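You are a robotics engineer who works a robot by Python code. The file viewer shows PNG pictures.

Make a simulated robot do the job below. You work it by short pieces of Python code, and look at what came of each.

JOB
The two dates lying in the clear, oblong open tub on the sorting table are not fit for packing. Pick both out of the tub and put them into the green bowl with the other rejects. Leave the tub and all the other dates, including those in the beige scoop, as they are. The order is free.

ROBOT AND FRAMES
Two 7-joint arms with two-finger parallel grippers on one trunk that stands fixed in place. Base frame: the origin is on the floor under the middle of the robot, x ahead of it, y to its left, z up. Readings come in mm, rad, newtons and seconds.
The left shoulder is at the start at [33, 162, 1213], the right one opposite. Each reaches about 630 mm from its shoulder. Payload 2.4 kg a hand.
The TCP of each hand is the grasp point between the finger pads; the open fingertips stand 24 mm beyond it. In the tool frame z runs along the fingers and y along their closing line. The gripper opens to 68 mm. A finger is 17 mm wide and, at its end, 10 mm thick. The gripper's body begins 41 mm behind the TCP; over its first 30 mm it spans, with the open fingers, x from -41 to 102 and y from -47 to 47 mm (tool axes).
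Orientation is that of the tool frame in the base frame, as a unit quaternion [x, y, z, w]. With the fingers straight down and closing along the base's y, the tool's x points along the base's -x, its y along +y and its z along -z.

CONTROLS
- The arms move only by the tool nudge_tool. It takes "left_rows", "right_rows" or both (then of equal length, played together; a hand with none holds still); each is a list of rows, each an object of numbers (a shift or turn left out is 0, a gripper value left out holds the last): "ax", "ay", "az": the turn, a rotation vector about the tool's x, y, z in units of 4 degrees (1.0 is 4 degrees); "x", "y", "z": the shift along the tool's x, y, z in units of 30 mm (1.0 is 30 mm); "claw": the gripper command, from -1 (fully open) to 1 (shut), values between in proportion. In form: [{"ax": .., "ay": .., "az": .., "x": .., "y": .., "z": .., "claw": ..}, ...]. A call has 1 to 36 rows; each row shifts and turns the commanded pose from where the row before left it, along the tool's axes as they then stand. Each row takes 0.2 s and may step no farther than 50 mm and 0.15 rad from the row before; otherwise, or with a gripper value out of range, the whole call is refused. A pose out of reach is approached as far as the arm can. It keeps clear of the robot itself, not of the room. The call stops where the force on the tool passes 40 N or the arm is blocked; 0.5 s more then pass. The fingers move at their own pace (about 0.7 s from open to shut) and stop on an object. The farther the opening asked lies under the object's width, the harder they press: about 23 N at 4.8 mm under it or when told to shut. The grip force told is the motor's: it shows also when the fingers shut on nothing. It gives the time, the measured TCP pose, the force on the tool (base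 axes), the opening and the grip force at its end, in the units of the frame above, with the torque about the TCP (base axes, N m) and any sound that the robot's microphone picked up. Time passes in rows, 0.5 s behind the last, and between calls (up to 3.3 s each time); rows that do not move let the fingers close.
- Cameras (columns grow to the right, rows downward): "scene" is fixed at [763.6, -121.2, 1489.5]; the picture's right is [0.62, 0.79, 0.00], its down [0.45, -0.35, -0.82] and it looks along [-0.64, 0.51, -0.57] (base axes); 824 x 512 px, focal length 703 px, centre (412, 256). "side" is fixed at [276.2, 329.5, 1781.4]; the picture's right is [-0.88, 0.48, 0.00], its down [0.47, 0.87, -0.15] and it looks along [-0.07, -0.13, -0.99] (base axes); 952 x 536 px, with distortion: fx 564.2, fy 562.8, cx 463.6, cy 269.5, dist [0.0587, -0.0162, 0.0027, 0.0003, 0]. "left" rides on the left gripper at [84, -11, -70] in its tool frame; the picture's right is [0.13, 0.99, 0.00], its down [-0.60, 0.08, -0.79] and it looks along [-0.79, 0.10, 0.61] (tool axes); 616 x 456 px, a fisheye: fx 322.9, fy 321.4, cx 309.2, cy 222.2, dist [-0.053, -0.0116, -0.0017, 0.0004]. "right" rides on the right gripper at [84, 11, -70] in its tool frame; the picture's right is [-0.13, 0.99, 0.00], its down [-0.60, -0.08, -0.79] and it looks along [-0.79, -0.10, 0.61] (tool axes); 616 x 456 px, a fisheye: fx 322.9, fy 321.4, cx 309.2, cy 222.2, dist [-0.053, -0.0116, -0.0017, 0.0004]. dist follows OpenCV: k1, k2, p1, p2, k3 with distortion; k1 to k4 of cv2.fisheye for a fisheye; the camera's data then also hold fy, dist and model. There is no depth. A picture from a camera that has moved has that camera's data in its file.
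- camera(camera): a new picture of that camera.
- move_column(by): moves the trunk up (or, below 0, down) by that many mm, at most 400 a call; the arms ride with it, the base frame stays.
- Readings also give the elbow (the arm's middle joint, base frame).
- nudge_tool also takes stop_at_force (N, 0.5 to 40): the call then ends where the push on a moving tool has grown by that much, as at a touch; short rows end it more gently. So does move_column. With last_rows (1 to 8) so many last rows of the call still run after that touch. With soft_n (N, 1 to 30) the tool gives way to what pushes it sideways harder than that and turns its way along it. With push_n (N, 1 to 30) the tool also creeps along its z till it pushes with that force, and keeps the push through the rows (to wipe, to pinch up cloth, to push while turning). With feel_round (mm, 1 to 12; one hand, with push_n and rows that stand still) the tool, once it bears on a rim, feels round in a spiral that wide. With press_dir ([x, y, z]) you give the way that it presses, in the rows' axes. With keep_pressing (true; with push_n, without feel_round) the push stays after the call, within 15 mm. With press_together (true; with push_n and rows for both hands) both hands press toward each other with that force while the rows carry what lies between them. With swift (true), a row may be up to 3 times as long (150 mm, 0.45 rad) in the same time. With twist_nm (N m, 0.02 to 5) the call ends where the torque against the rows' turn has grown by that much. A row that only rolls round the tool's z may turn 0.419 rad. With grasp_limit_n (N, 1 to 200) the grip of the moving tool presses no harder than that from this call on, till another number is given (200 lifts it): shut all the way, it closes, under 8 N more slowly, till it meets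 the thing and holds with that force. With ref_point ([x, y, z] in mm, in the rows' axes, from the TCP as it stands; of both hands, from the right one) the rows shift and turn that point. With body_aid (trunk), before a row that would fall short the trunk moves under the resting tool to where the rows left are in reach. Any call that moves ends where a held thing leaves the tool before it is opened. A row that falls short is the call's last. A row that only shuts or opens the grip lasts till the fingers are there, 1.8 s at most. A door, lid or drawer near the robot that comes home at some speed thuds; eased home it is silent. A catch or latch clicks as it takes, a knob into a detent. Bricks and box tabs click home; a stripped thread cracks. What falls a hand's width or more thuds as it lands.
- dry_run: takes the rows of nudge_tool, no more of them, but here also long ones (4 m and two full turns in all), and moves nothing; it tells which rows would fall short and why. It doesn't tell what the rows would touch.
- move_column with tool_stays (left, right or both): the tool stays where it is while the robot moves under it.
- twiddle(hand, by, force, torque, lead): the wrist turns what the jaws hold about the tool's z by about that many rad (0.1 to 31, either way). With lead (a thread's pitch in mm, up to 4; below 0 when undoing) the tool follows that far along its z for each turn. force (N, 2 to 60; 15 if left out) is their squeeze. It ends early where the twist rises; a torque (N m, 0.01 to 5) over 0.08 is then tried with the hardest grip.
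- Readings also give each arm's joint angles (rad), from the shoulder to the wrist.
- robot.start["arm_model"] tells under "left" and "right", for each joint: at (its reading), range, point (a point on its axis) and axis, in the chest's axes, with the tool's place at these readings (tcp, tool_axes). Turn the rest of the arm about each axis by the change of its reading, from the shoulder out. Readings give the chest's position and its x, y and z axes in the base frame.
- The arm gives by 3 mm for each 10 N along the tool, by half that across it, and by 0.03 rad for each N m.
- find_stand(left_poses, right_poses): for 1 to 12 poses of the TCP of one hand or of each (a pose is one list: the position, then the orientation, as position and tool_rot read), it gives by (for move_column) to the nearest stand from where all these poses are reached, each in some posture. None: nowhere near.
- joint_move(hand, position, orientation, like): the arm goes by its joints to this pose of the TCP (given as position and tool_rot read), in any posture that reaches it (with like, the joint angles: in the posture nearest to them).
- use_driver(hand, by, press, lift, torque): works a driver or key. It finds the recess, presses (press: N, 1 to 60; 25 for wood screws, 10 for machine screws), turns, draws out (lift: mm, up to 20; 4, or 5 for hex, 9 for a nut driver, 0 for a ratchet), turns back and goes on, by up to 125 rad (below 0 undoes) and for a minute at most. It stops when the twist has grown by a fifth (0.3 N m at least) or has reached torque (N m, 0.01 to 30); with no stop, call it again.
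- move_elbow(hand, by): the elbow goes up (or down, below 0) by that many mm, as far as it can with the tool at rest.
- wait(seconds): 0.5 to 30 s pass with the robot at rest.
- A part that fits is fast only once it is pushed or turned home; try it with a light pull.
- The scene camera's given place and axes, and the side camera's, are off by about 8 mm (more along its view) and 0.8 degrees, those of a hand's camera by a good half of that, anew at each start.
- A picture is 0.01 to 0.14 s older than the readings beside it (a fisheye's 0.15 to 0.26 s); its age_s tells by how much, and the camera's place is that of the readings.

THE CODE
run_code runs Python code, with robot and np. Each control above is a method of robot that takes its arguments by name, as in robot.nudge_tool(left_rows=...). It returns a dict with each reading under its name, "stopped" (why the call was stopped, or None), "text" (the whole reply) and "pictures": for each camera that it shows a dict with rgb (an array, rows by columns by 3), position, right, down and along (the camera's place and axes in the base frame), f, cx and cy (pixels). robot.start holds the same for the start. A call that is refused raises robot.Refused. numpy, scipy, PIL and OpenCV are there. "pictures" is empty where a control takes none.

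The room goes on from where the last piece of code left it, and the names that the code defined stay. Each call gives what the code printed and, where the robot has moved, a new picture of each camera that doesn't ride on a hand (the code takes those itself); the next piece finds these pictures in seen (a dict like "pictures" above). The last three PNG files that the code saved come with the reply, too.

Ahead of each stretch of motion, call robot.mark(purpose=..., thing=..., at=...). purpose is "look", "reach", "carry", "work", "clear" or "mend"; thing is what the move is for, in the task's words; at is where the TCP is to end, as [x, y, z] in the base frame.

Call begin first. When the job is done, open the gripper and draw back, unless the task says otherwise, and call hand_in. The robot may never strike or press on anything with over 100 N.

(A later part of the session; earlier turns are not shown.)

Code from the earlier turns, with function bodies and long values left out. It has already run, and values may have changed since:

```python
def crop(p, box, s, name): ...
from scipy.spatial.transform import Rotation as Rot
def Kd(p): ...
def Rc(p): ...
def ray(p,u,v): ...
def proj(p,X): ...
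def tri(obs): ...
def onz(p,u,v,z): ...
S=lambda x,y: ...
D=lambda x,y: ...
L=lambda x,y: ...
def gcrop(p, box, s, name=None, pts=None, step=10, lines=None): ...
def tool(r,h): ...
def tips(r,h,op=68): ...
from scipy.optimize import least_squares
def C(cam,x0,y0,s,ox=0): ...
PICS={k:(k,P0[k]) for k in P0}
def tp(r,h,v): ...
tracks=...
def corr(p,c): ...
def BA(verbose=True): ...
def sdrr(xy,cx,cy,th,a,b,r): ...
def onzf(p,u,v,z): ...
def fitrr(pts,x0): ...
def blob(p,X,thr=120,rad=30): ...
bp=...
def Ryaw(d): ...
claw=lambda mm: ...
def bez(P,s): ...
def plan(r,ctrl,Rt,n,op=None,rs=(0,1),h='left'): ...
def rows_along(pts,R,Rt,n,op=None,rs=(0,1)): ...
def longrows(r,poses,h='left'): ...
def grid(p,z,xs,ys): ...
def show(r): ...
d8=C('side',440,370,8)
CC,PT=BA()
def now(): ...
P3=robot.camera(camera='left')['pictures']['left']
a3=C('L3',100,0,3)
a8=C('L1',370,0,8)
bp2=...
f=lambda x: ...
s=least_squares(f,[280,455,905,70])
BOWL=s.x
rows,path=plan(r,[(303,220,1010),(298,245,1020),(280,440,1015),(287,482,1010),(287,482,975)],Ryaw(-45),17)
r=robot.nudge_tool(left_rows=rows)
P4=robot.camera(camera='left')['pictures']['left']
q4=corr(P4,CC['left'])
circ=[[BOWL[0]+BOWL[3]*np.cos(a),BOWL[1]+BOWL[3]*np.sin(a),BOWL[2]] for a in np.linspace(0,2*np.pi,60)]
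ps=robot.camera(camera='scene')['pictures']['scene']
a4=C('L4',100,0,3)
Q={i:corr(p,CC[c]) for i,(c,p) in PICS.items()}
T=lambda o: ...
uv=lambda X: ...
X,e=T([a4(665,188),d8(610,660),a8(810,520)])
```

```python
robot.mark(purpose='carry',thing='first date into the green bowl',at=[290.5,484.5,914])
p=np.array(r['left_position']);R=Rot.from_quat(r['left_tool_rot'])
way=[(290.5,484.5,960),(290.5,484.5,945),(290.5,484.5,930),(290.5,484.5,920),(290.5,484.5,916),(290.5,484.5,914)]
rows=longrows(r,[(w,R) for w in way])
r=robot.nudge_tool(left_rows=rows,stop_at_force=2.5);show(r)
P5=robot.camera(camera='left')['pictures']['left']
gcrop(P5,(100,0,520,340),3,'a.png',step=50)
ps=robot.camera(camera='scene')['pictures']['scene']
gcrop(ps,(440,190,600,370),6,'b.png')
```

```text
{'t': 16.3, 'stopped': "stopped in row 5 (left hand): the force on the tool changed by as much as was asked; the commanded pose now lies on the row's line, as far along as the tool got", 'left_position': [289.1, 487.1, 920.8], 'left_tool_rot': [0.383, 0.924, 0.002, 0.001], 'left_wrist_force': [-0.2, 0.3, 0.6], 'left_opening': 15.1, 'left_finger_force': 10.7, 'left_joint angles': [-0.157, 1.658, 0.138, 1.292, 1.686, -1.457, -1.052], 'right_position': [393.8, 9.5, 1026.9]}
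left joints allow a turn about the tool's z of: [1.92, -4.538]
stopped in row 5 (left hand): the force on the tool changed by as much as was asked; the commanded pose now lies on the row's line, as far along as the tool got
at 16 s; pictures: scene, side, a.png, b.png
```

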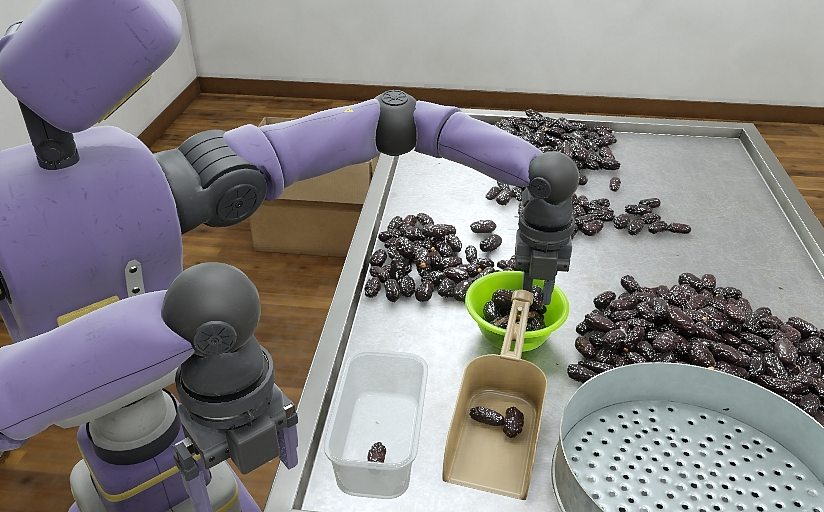

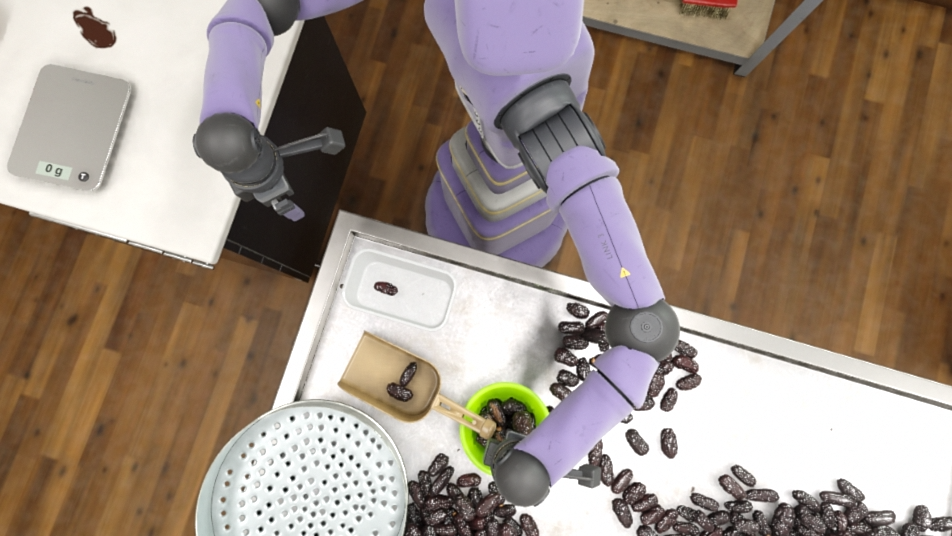

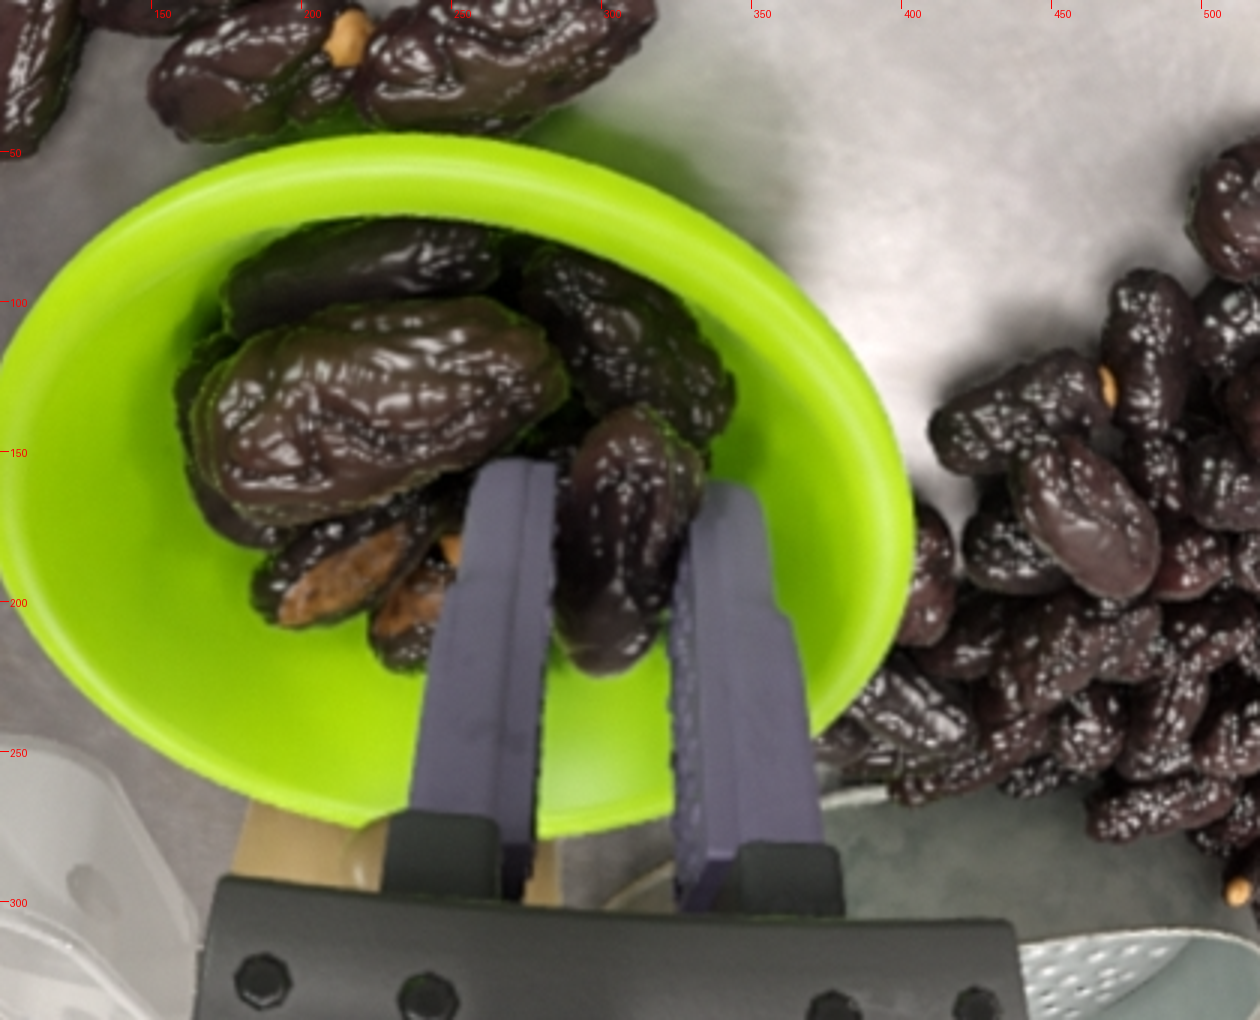

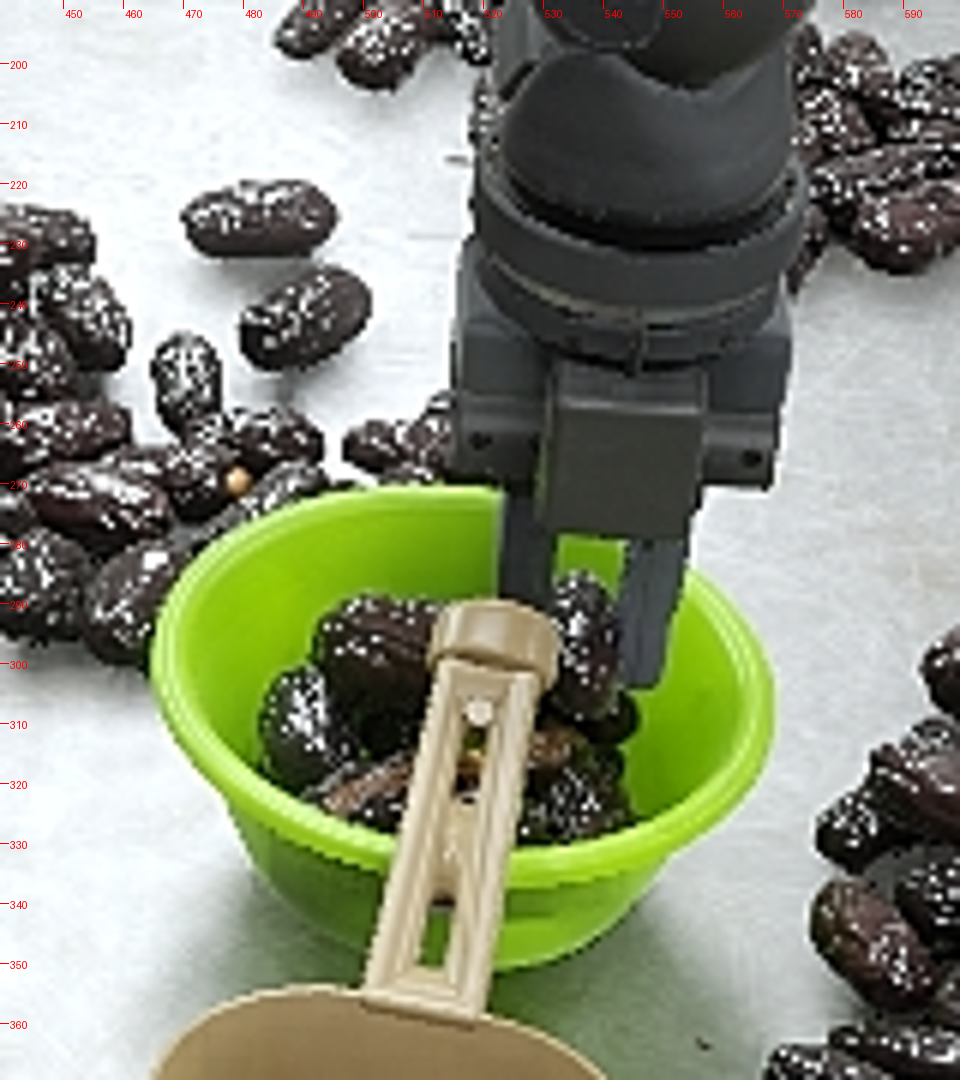

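```python
robot.mark(purpose='clear',thing='first date in the green bowl',at=list(r['left_position']))
r=robot.nudge_tool(left_rows=[{'claw':claw(26)}]);show(r)
P6=robot.camera(camera='left')['pictures']['left']
gcrop(P6,(100,0,520,340),3,'a.png',step=50)
assert r['left_opening']>23
robot.mark(purpose='reach',thing='second date in the clear tub',at=[347,176.3,877.5])
rows,path=plan(r,[(288,488,1040),(285,470,1020),(345,200,1010),(347,176.3,1010),(347,176.3,955)],Ryaw(-45),18)
for row,q_ in zip(rows,path):
    if q_[1]<440: row['claw']=claw(40)
print(path.round(0))
dr=robot.dry_run(left_rows=rows+[{'z':2.6}])['text'];print(dr)
assert 'every row' in dr
r=robot.nudge_tool(left_rows=rows);show(r)
P7=robot.camera(camera='left')['pictures']['left'];q7=corr(P7,CC['left'])
print(blob(q7,np.array([347,176.3,858.])))
gcrop(q7,(100,0,520,340),3,'b.png',step=50,pts=proj(q7,[[347,176.3,858.]]))
pd=robot.camera(camera='side')['pictures']['side']
gcrop(pd,(440,370,570,490),8,'c.png',lines=grid(Q['side'],890,[240,260,280,300,320],[420,440,460,480,500]))
```

```text
{'t': 17.3, 'stopped': None, 'left_position': [289.2, 487.3, 920.4], 'left_tool_rot': [0.383, 0.924, 0.001, 0.001], 'left_wrist_force': [0.1, 1.0, 0.5], 'left_opening': 26.3, 'left_finger_force': 0.1, 'left_joint angles': [-0.173, 1.665, 0.14, 1.286, 1.696, -1.45, -1.056], 'right_position': [393.8, 9.2, 1026.9]}
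left joints allow a turn about the tool's z of: [1.92, -4.538]
[[ 289.  487.  924.]
 [ 289.  487.  934.]
 [ 289.  486.  951.]
 [ 289.  483.  971.]
 [ 291.  470.  993.]
 [ 295.  445. 1006.]
 [ 300.  415. 1012.]
 [ 306.  383. 1014.]
 [ 313.  349. 1014.]
 [ 319.  316. 1012.]
 [ 326.  284. 1010.]
 [ 332.  254. 1006.]
 [ 338.  226. 1001.]
 [ 342.  202.  994.]
 [ 346.  185.  983.]
 [ 347.  177.  969.]
 [ 347.  176.  959.]
 [ 347.  176.  955.]]
every row is in reach
{'t': 21.2, 'stopped': None, 'left_position': [345.8, 172.8, 954.8], 'left_tool_rot': [0.382, 0.924, 0.0, 0.001], 'left_wrist_force': [0.6, 0.0, 0.6], 'left_opening': 40.5, 'left_finger_force': 0.1, 'left_joint angles': [-0.677, 2.377, 0.686, 1.995, 1.979, -1.124, 0.108], 'right_position': [393.9, 9.0, 1026.9]}
left joints allow a turn about the tool's z of: [3.142, -2.967]
[346.5 177.9 -45.1  41.5  19. ]
at 21 s; pictures: scene, side, a.png, b.png, c.png
```

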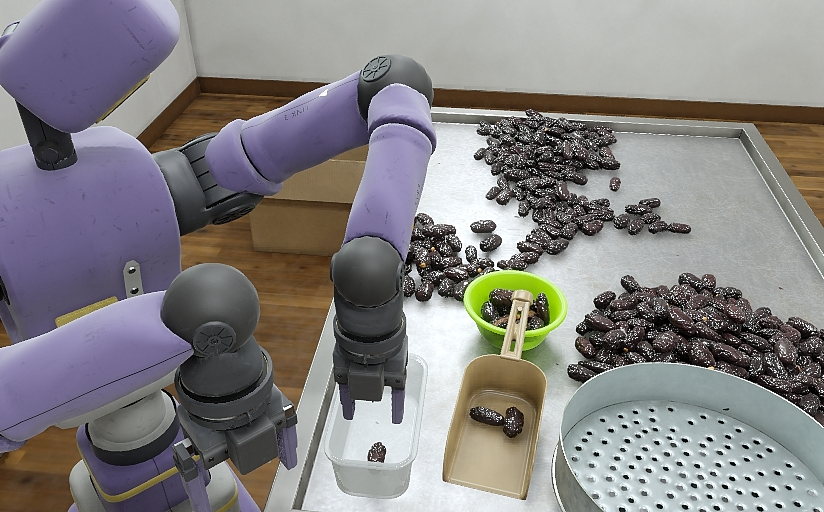

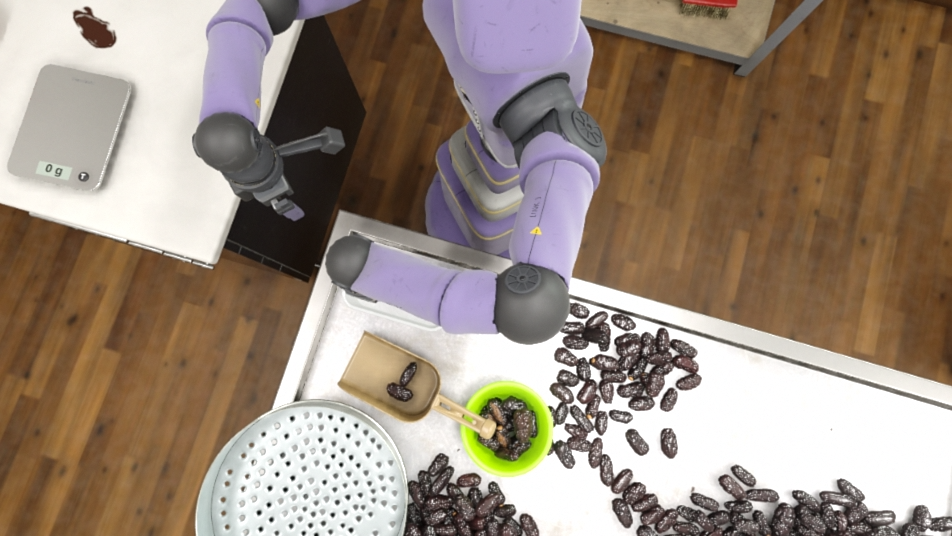

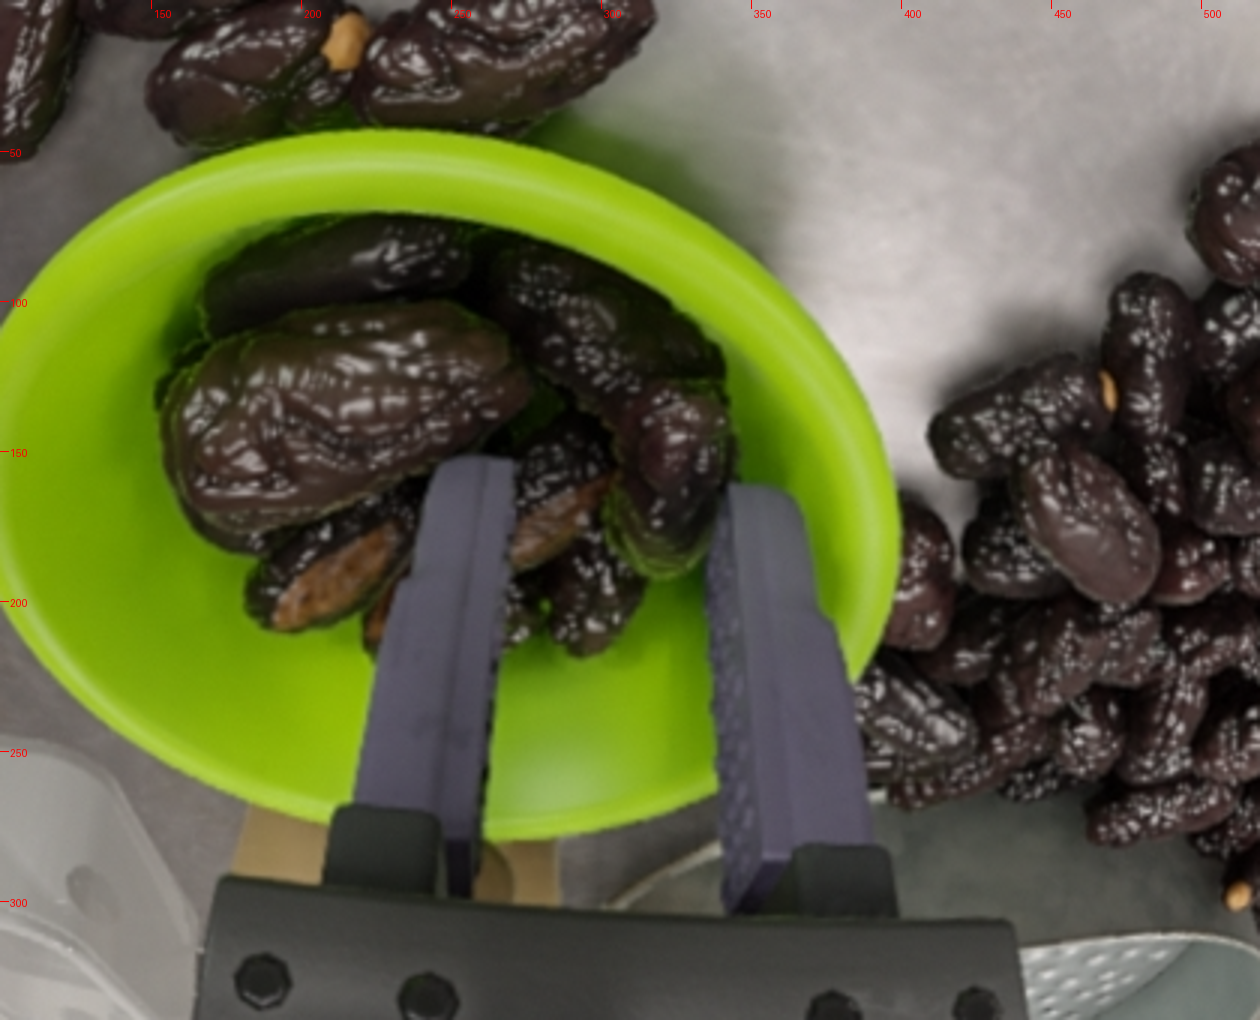

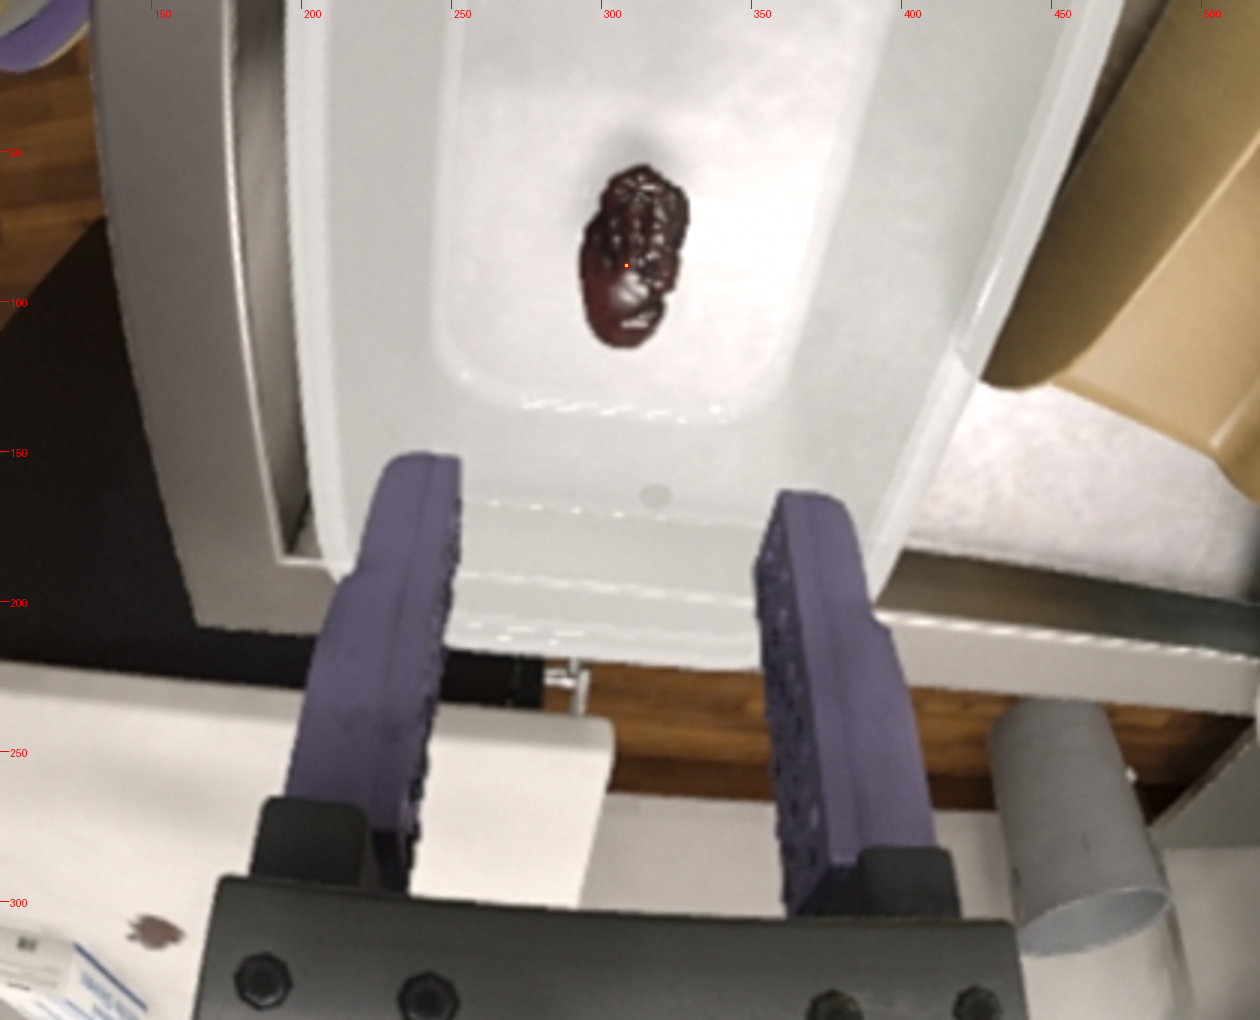

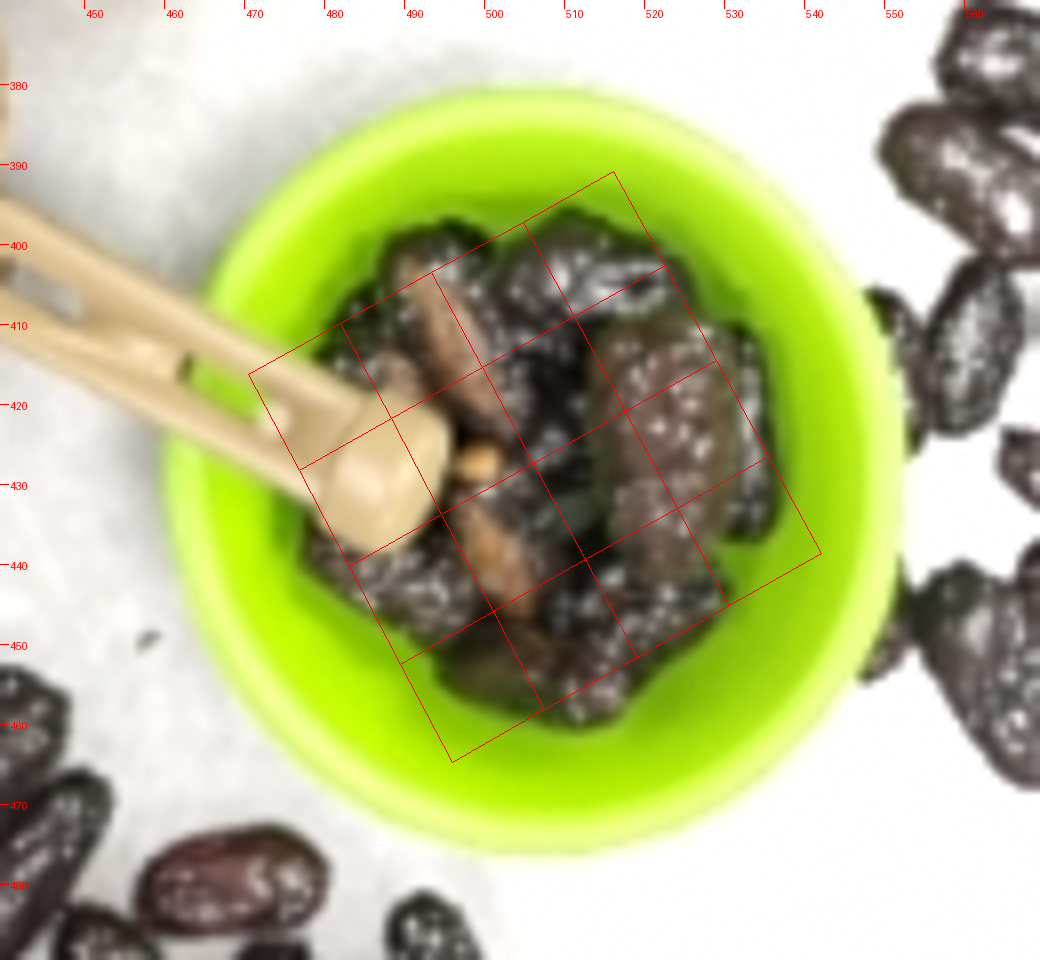

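```python
robot.mark(purpose='reach',thing='second date in the clear tub',at=[346.7,177.3,877.5])
rows,_=plan(r,[(346.7,177.3,935),(346.7,177.3,893)],Ryaw(-45),6)
r=robot.nudge_tool(left_rows=rows);show(r)
assert r['stopped'] is None
rows,_=plan(r,[(346.7,177.3,877)],Ryaw(-45),3)
r=robot.nudge_tool(left_rows=rows,stop_at_force=3);show(r)
P8=robot.camera(camera='left')['pictures']['left'];q8=corr(P8,CC['left'])
gcrop(q8,(100,0,520,340),3,'a.png',pts=proj(q8,[[346.7,177.3,858]]),step=50)
```

```text
{'t': 22.7, 'stopped': None, 'left_position': [346.6, 178.4, 894.1], 'left_tool_rot': [0.382, 0.924, 0.0, 0.001], 'left_wrist_force': [0.3, -0.4, 0.2], 'left_opening': 40.5, 'left_finger_force': 0.0, 'left_joint angles': [-0.845, 2.409, 0.613, 1.984, 1.827, -0.948, 0.168], 'right_position': [393.9, 9.1, 1026.9]}
left joints allow a turn about the tool's z of: [3.142, -2.793]
{'t': 24.2, 'stopped': "stopped in row 3 (left hand): the force on the tool changed by as much as was asked; the commanded pose now lies on the row's line, as far along as the tool got", 'left_position': [347.2, 177.1, 877.0], 'left_tool_rot': [0.382, 0.924, 0.001, 0.001], 'left_wrist_force': [0.1, -0.6, 0.7], 'left_opening': 40.5, 'left_finger_force': 0.1, 'left_joint angles': [-0.89, 2.424, 0.6, 1.972, 1.794, -0.906, 0.185], 'right_position': [393.9, 9.1, 1026.8]}
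left joints allow a turn about the tool's z of: [3.142, -2.793]
stopped in row 3 (left hand): the force on the tool changed by as much as was asked; the commanded pose now lies on the row's line, as far along as the tool got
at 24 s; pictures: scene, side, a.png
```

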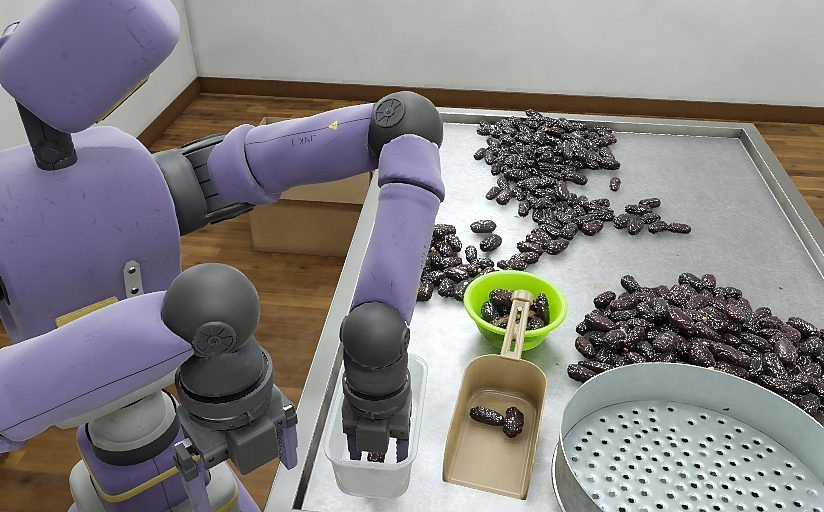

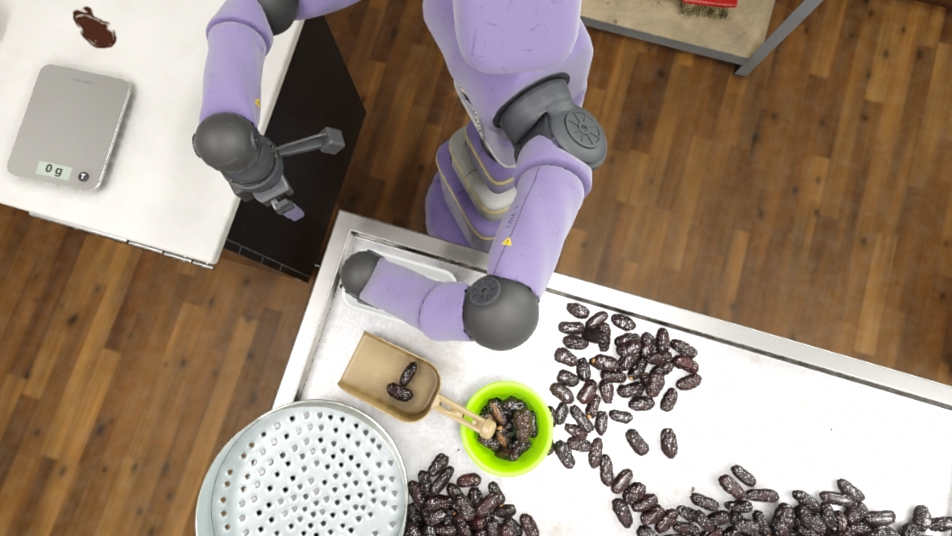

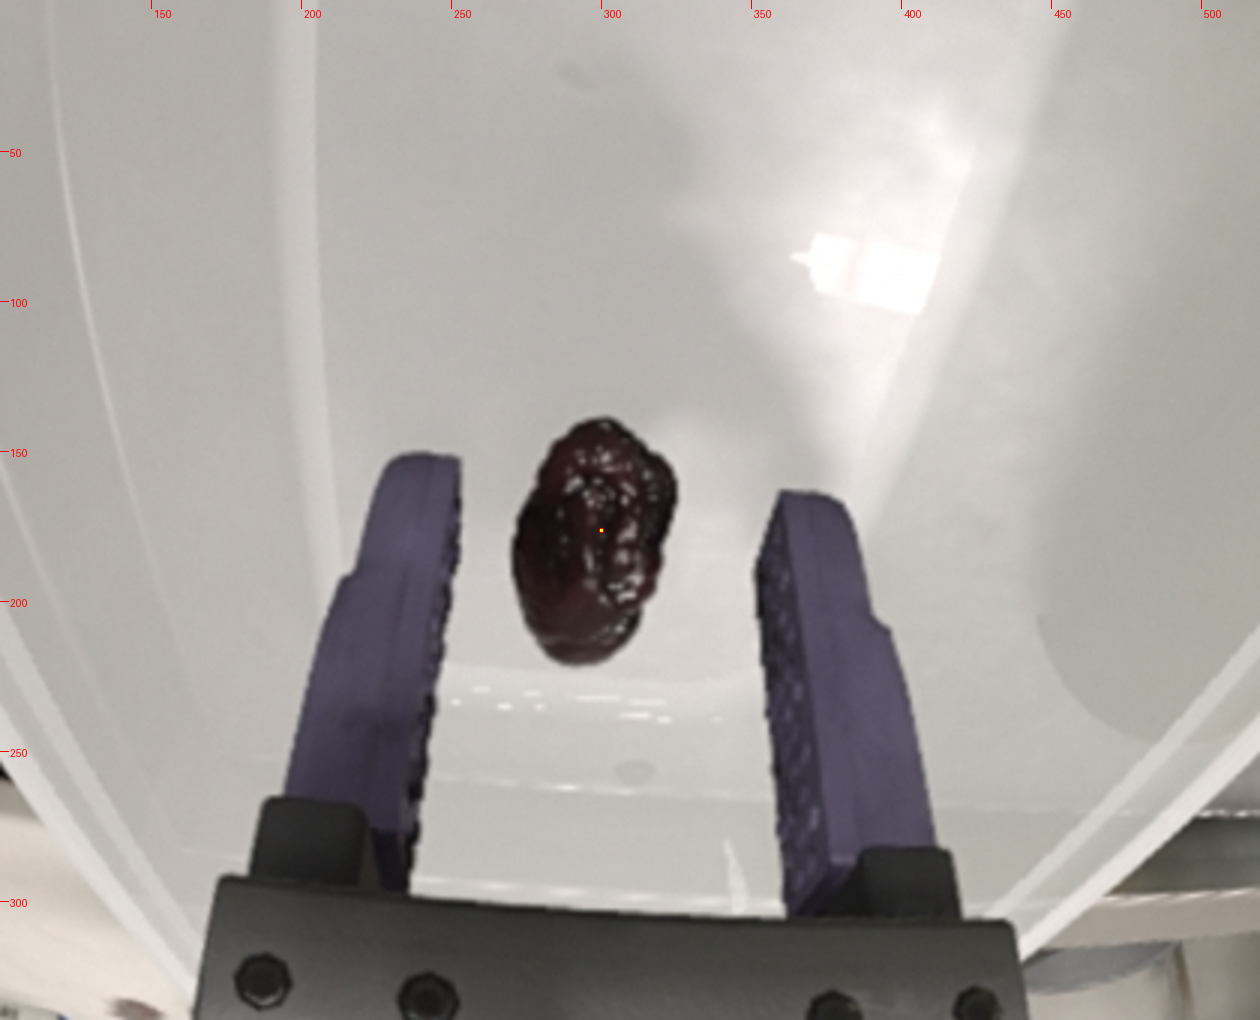

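```python
r=robot.nudge_tool(left_rows=[{'claw':1,'z':-1/30,'y':-1/30},{'claw':1},{'claw':1},{'claw':1},{'claw':1}],grasp_limit_n=12);show(r)
assert 12<r['left_opening']<21 and r['left_finger_force']>6
robot.mark(purpose='carry',thing='second date to the green bowl',at=[260.5,434.5,917])
rows,path=plan(r,[(347,177,1020),(340,195,1015),(262,390,1010),(260,434,1010),(260,434,978)],Ryaw(-45),17)
print(path.round(0))
dr=robot.dry_run(left_rows=rows+[{'z':2.2}])['text'];print(dr)
assert 'every row' in dr
r=robot.nudge_tool(left_rows=rows);show(r)
P9=robot.camera(camera='left')['pictures']['left'];q9=corr(P9,CC['left'])
t,R=tool(r,'left')
def foot(t,z,op=25):
    o=[]
    for sy in(-1,1): o.append([[*(t+R@np.array([x,sy*(op/2+y),0]))[:2],z] for x,y in [(-8.5,0),(8.5,0),(8.5,10),(-8.5,10),(-8.5,0)]])
    o.append([[*(t+R@np.array([20*np.cos(a),9*np.sin(a),0]))[:2],z] for a in np.linspace(0,2*np.pi,30)])
    return o
gcrop(q9,(140,0,560,340),3,'a.png',step=50,lines=[proj(q9,l) for l in foot(np.array([260.5,434.5,0]),895)])
```

```text
{'t': 25.7, 'stopped': None, 'left_position': [345.9, 178.0, 878.6], 'left_tool_rot': [0.382, 0.924, 0.0, 0.001], 'left_wrist_force': [-0.2, 1.5, 1.7], 'left_opening': 15.2, 'left_finger_force': 10.5, 'left_joint angles': [-0.887, 2.426, 0.602, 1.972, 1.801, -0.911, 0.183], 'right_position': [393.7, 9.3, 1027.0]}
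left joints allow a turn about the tool's z of: [3.142, -2.793]
[[ 346.  178.  882.]
 [ 346.  178.  893.]
 [ 346.  178.  909.]
 [ 345.  180.  931.]
 [ 343.  185.  955.]
 [ 338.  200.  979.]
 [ 329.  224.  995.]
 [ 318.  253. 1004.]
 [ 307.  284. 1007.]
 [ 296.  314. 1008.]
 [ 286.  344. 1008.]
 [ 277.  371. 1006.]
 [ 270.  395. 1003.]
 [ 264.  415.  999.]
 [ 261.  429.  991.]
 [ 260.  434.  982.]
 [ 260.  434.  978.]]
every row is in reach
{'t': 29.6, 'stopped': None, 'left_position': [261.3, 433.3, 980.1], 'left_tool_rot': [0.382, 0.924, 0.002, 0.0], 'left_wrist_force': [-0.3, 0.7, 0.2], 'left_opening': 15.2, 'left_finger_force': 11.5, 'left_joint angles': [-0.192, 1.37, 0.74, 1.691, 1.407, -2.012, -0.806], 'right_position': [393.8, 9.1, 1026.9]}
left joints allow a turn about the tool's z of: [2.094, -0.349]
at 30 s; pictures: scene, side, a.png
```

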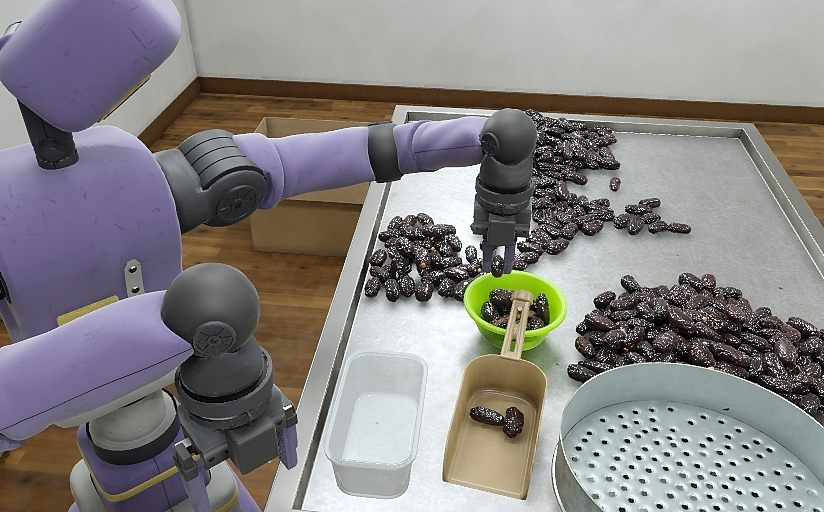

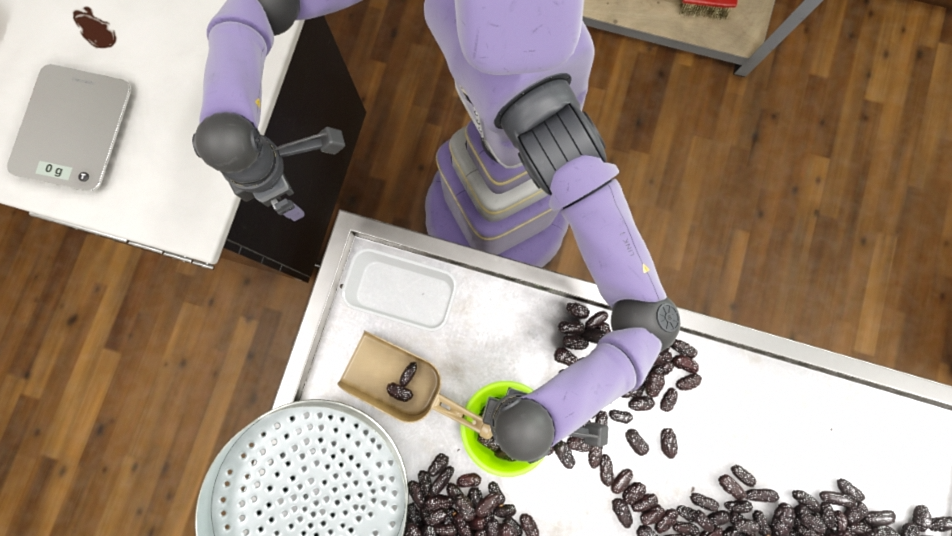

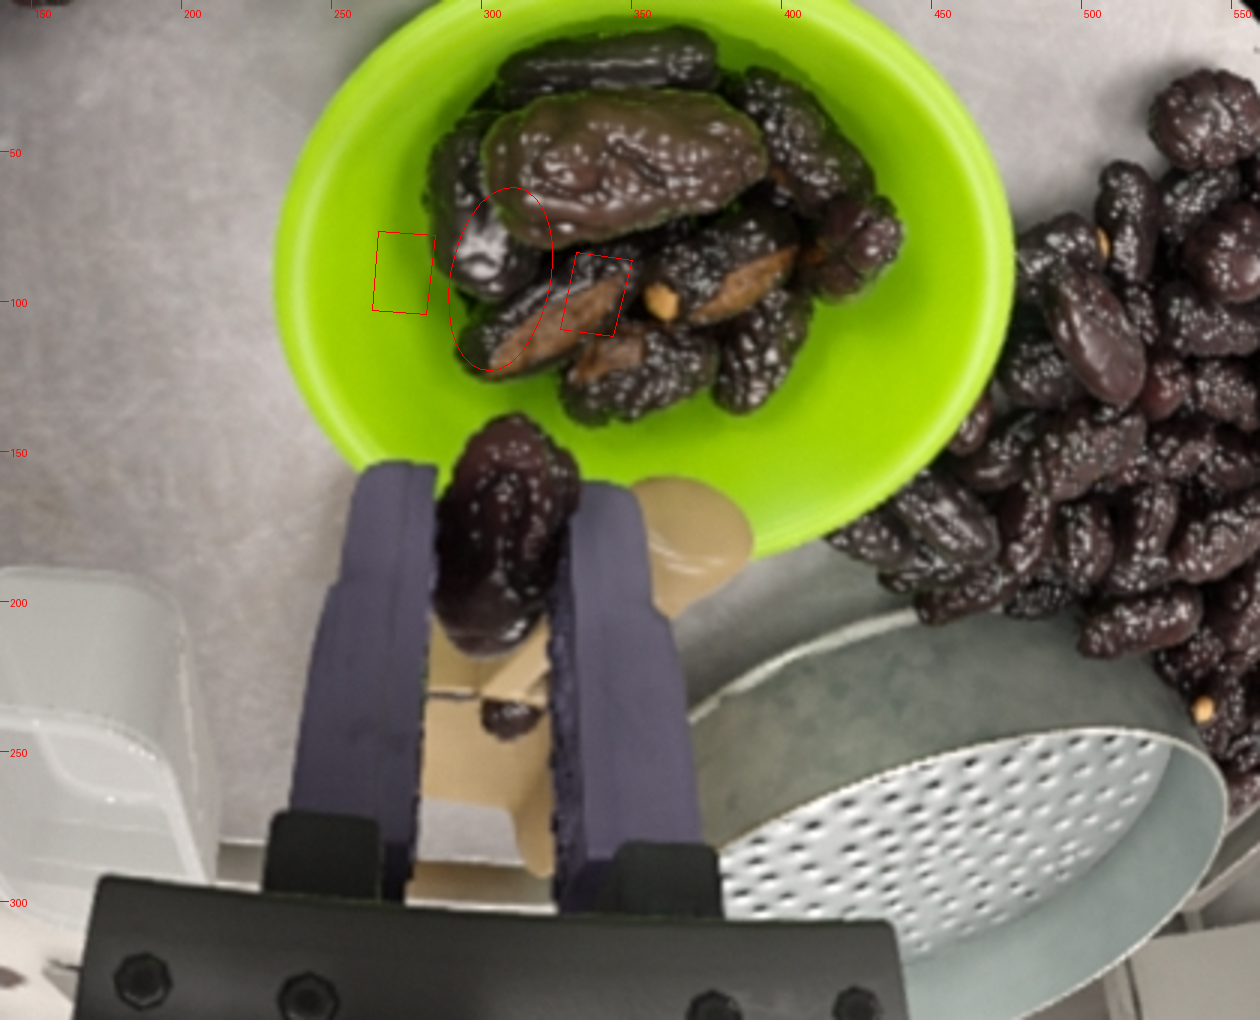

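```python
a9=C('L9',140,0,3)
for z in (930,936):
    print([uv(onzf(q9,*a9(*q_)[1:],z)) for q_ in [(635,487),(680,478),(735,500),(752,540)]])
print(uv([260.5,434.5]),uv(r['left_position']))
R=Rot.from_quat(r['left_tool_rot'])
way=[(260.5,433.5,z) for z in (965,950,935,925,921,919)]
rows=longrows(r,[(w,R) for w in way])
print(robot.dry_run(left_rows=rows)['text'])
print(robot.dry_run(left_rows=longrows(r,[(w,R) for w in way+[(260.5,433.5,1000),(250,400,1060)]]))['text'])
print(robot.dry_run(left_rows=longrows(r,[(w,R) for w in way+[(260.5,433.5,1000),(255,360,1060)]]))['text'])
```

```text
[array([-18. ,  -7.2]), array([-14.8,  -0.2]), array([-17.9,  10.4]), array([-26.6,  16.5])]
[array([-12.9,  -9. ]), array([-9.9, -2.4]), array([-12.9,   7.8]), array([-21.1,  13.5])]
[ -2.  -31.9] [ -3.5 -32.1]
every row is in reach
left hand would fall short: row 8 (row 8: joint 1, 6 at its end (1 is at the shoulder); short by 38.0 mm and 0.0 rad; another posture of the arm reaches the last pose; with body_aid the robot looks for a place from which the rows are in reach)
left hand would fall short: row 8 (row 8: joint 1, 6 at its end (1 is at the shoulder); short by 49.0 mm and 0.0 rad; another posture of the arm reaches the last pose; with body_aid the robot looks for a place from which the rows are in reach)
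at 30 s; pictures: scene, side
```

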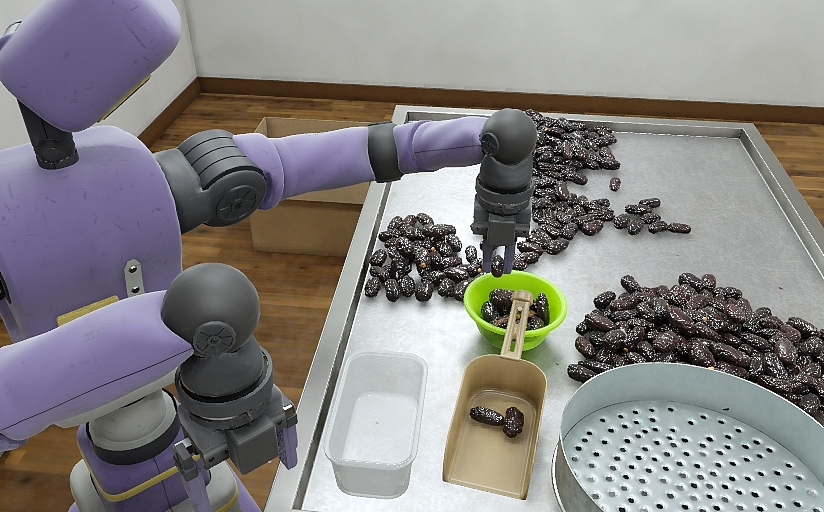

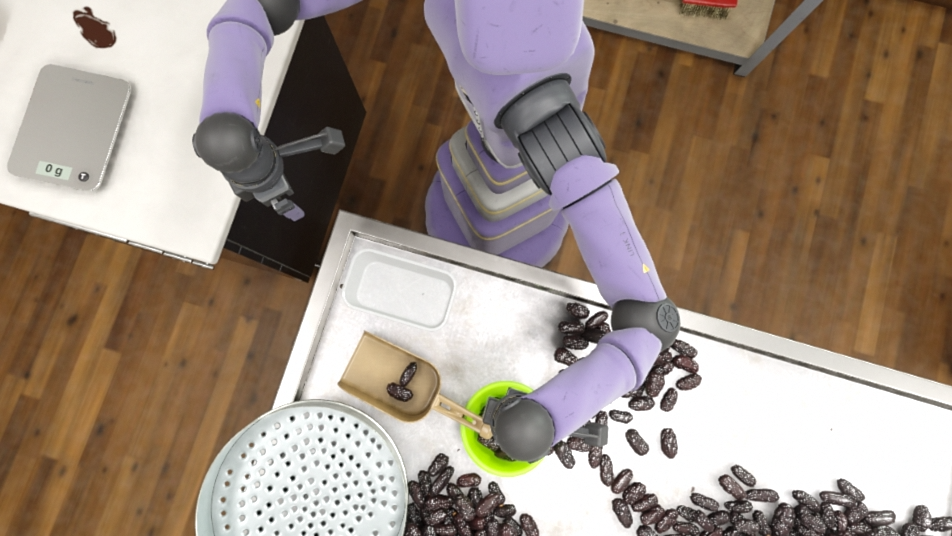

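```python
robot.mark(purpose='carry',thing='second date into the green bowl',at=[258.5,434.5,921])
way=[(258.5,434.5,z) for z in (965,950,936,927,923,921)]
r=robot.nudge_tool(left_rows=longrows(r,[(w,R) for w in way]),stop_at_force=2.5);show(r)
P10=robot.camera(camera='left')['pictures']['left']
gcrop(P10,(140,0,560,340),3,'a.png',step=50)
ps=robot.camera(camera='scene')['pictures']['scene']
gcrop(ps,(440,190,600,370),6,'b.png')
```

```text
{'t': 32.3, 'stopped': None, 'left_position': [260.0, 435.4, 923.0], 'left_tool_rot': [0.382, 0.924, 0.002, 0.0], 'left_wrist_force': [0.5, -0.1, -0.1], 'left_opening': 15.2, 'left_finger_force': 11.6, 'left_joint angles': [-0.335, 1.279, 0.709, 1.721, 1.33, -1.843, -0.833], 'right_position': [393.8, 9.2, 1026.9]}
left joints allow a turn about the tool's z of: [2.094, -3.84]
at 32 s; pictures: scene, side, a.png, b.png
```

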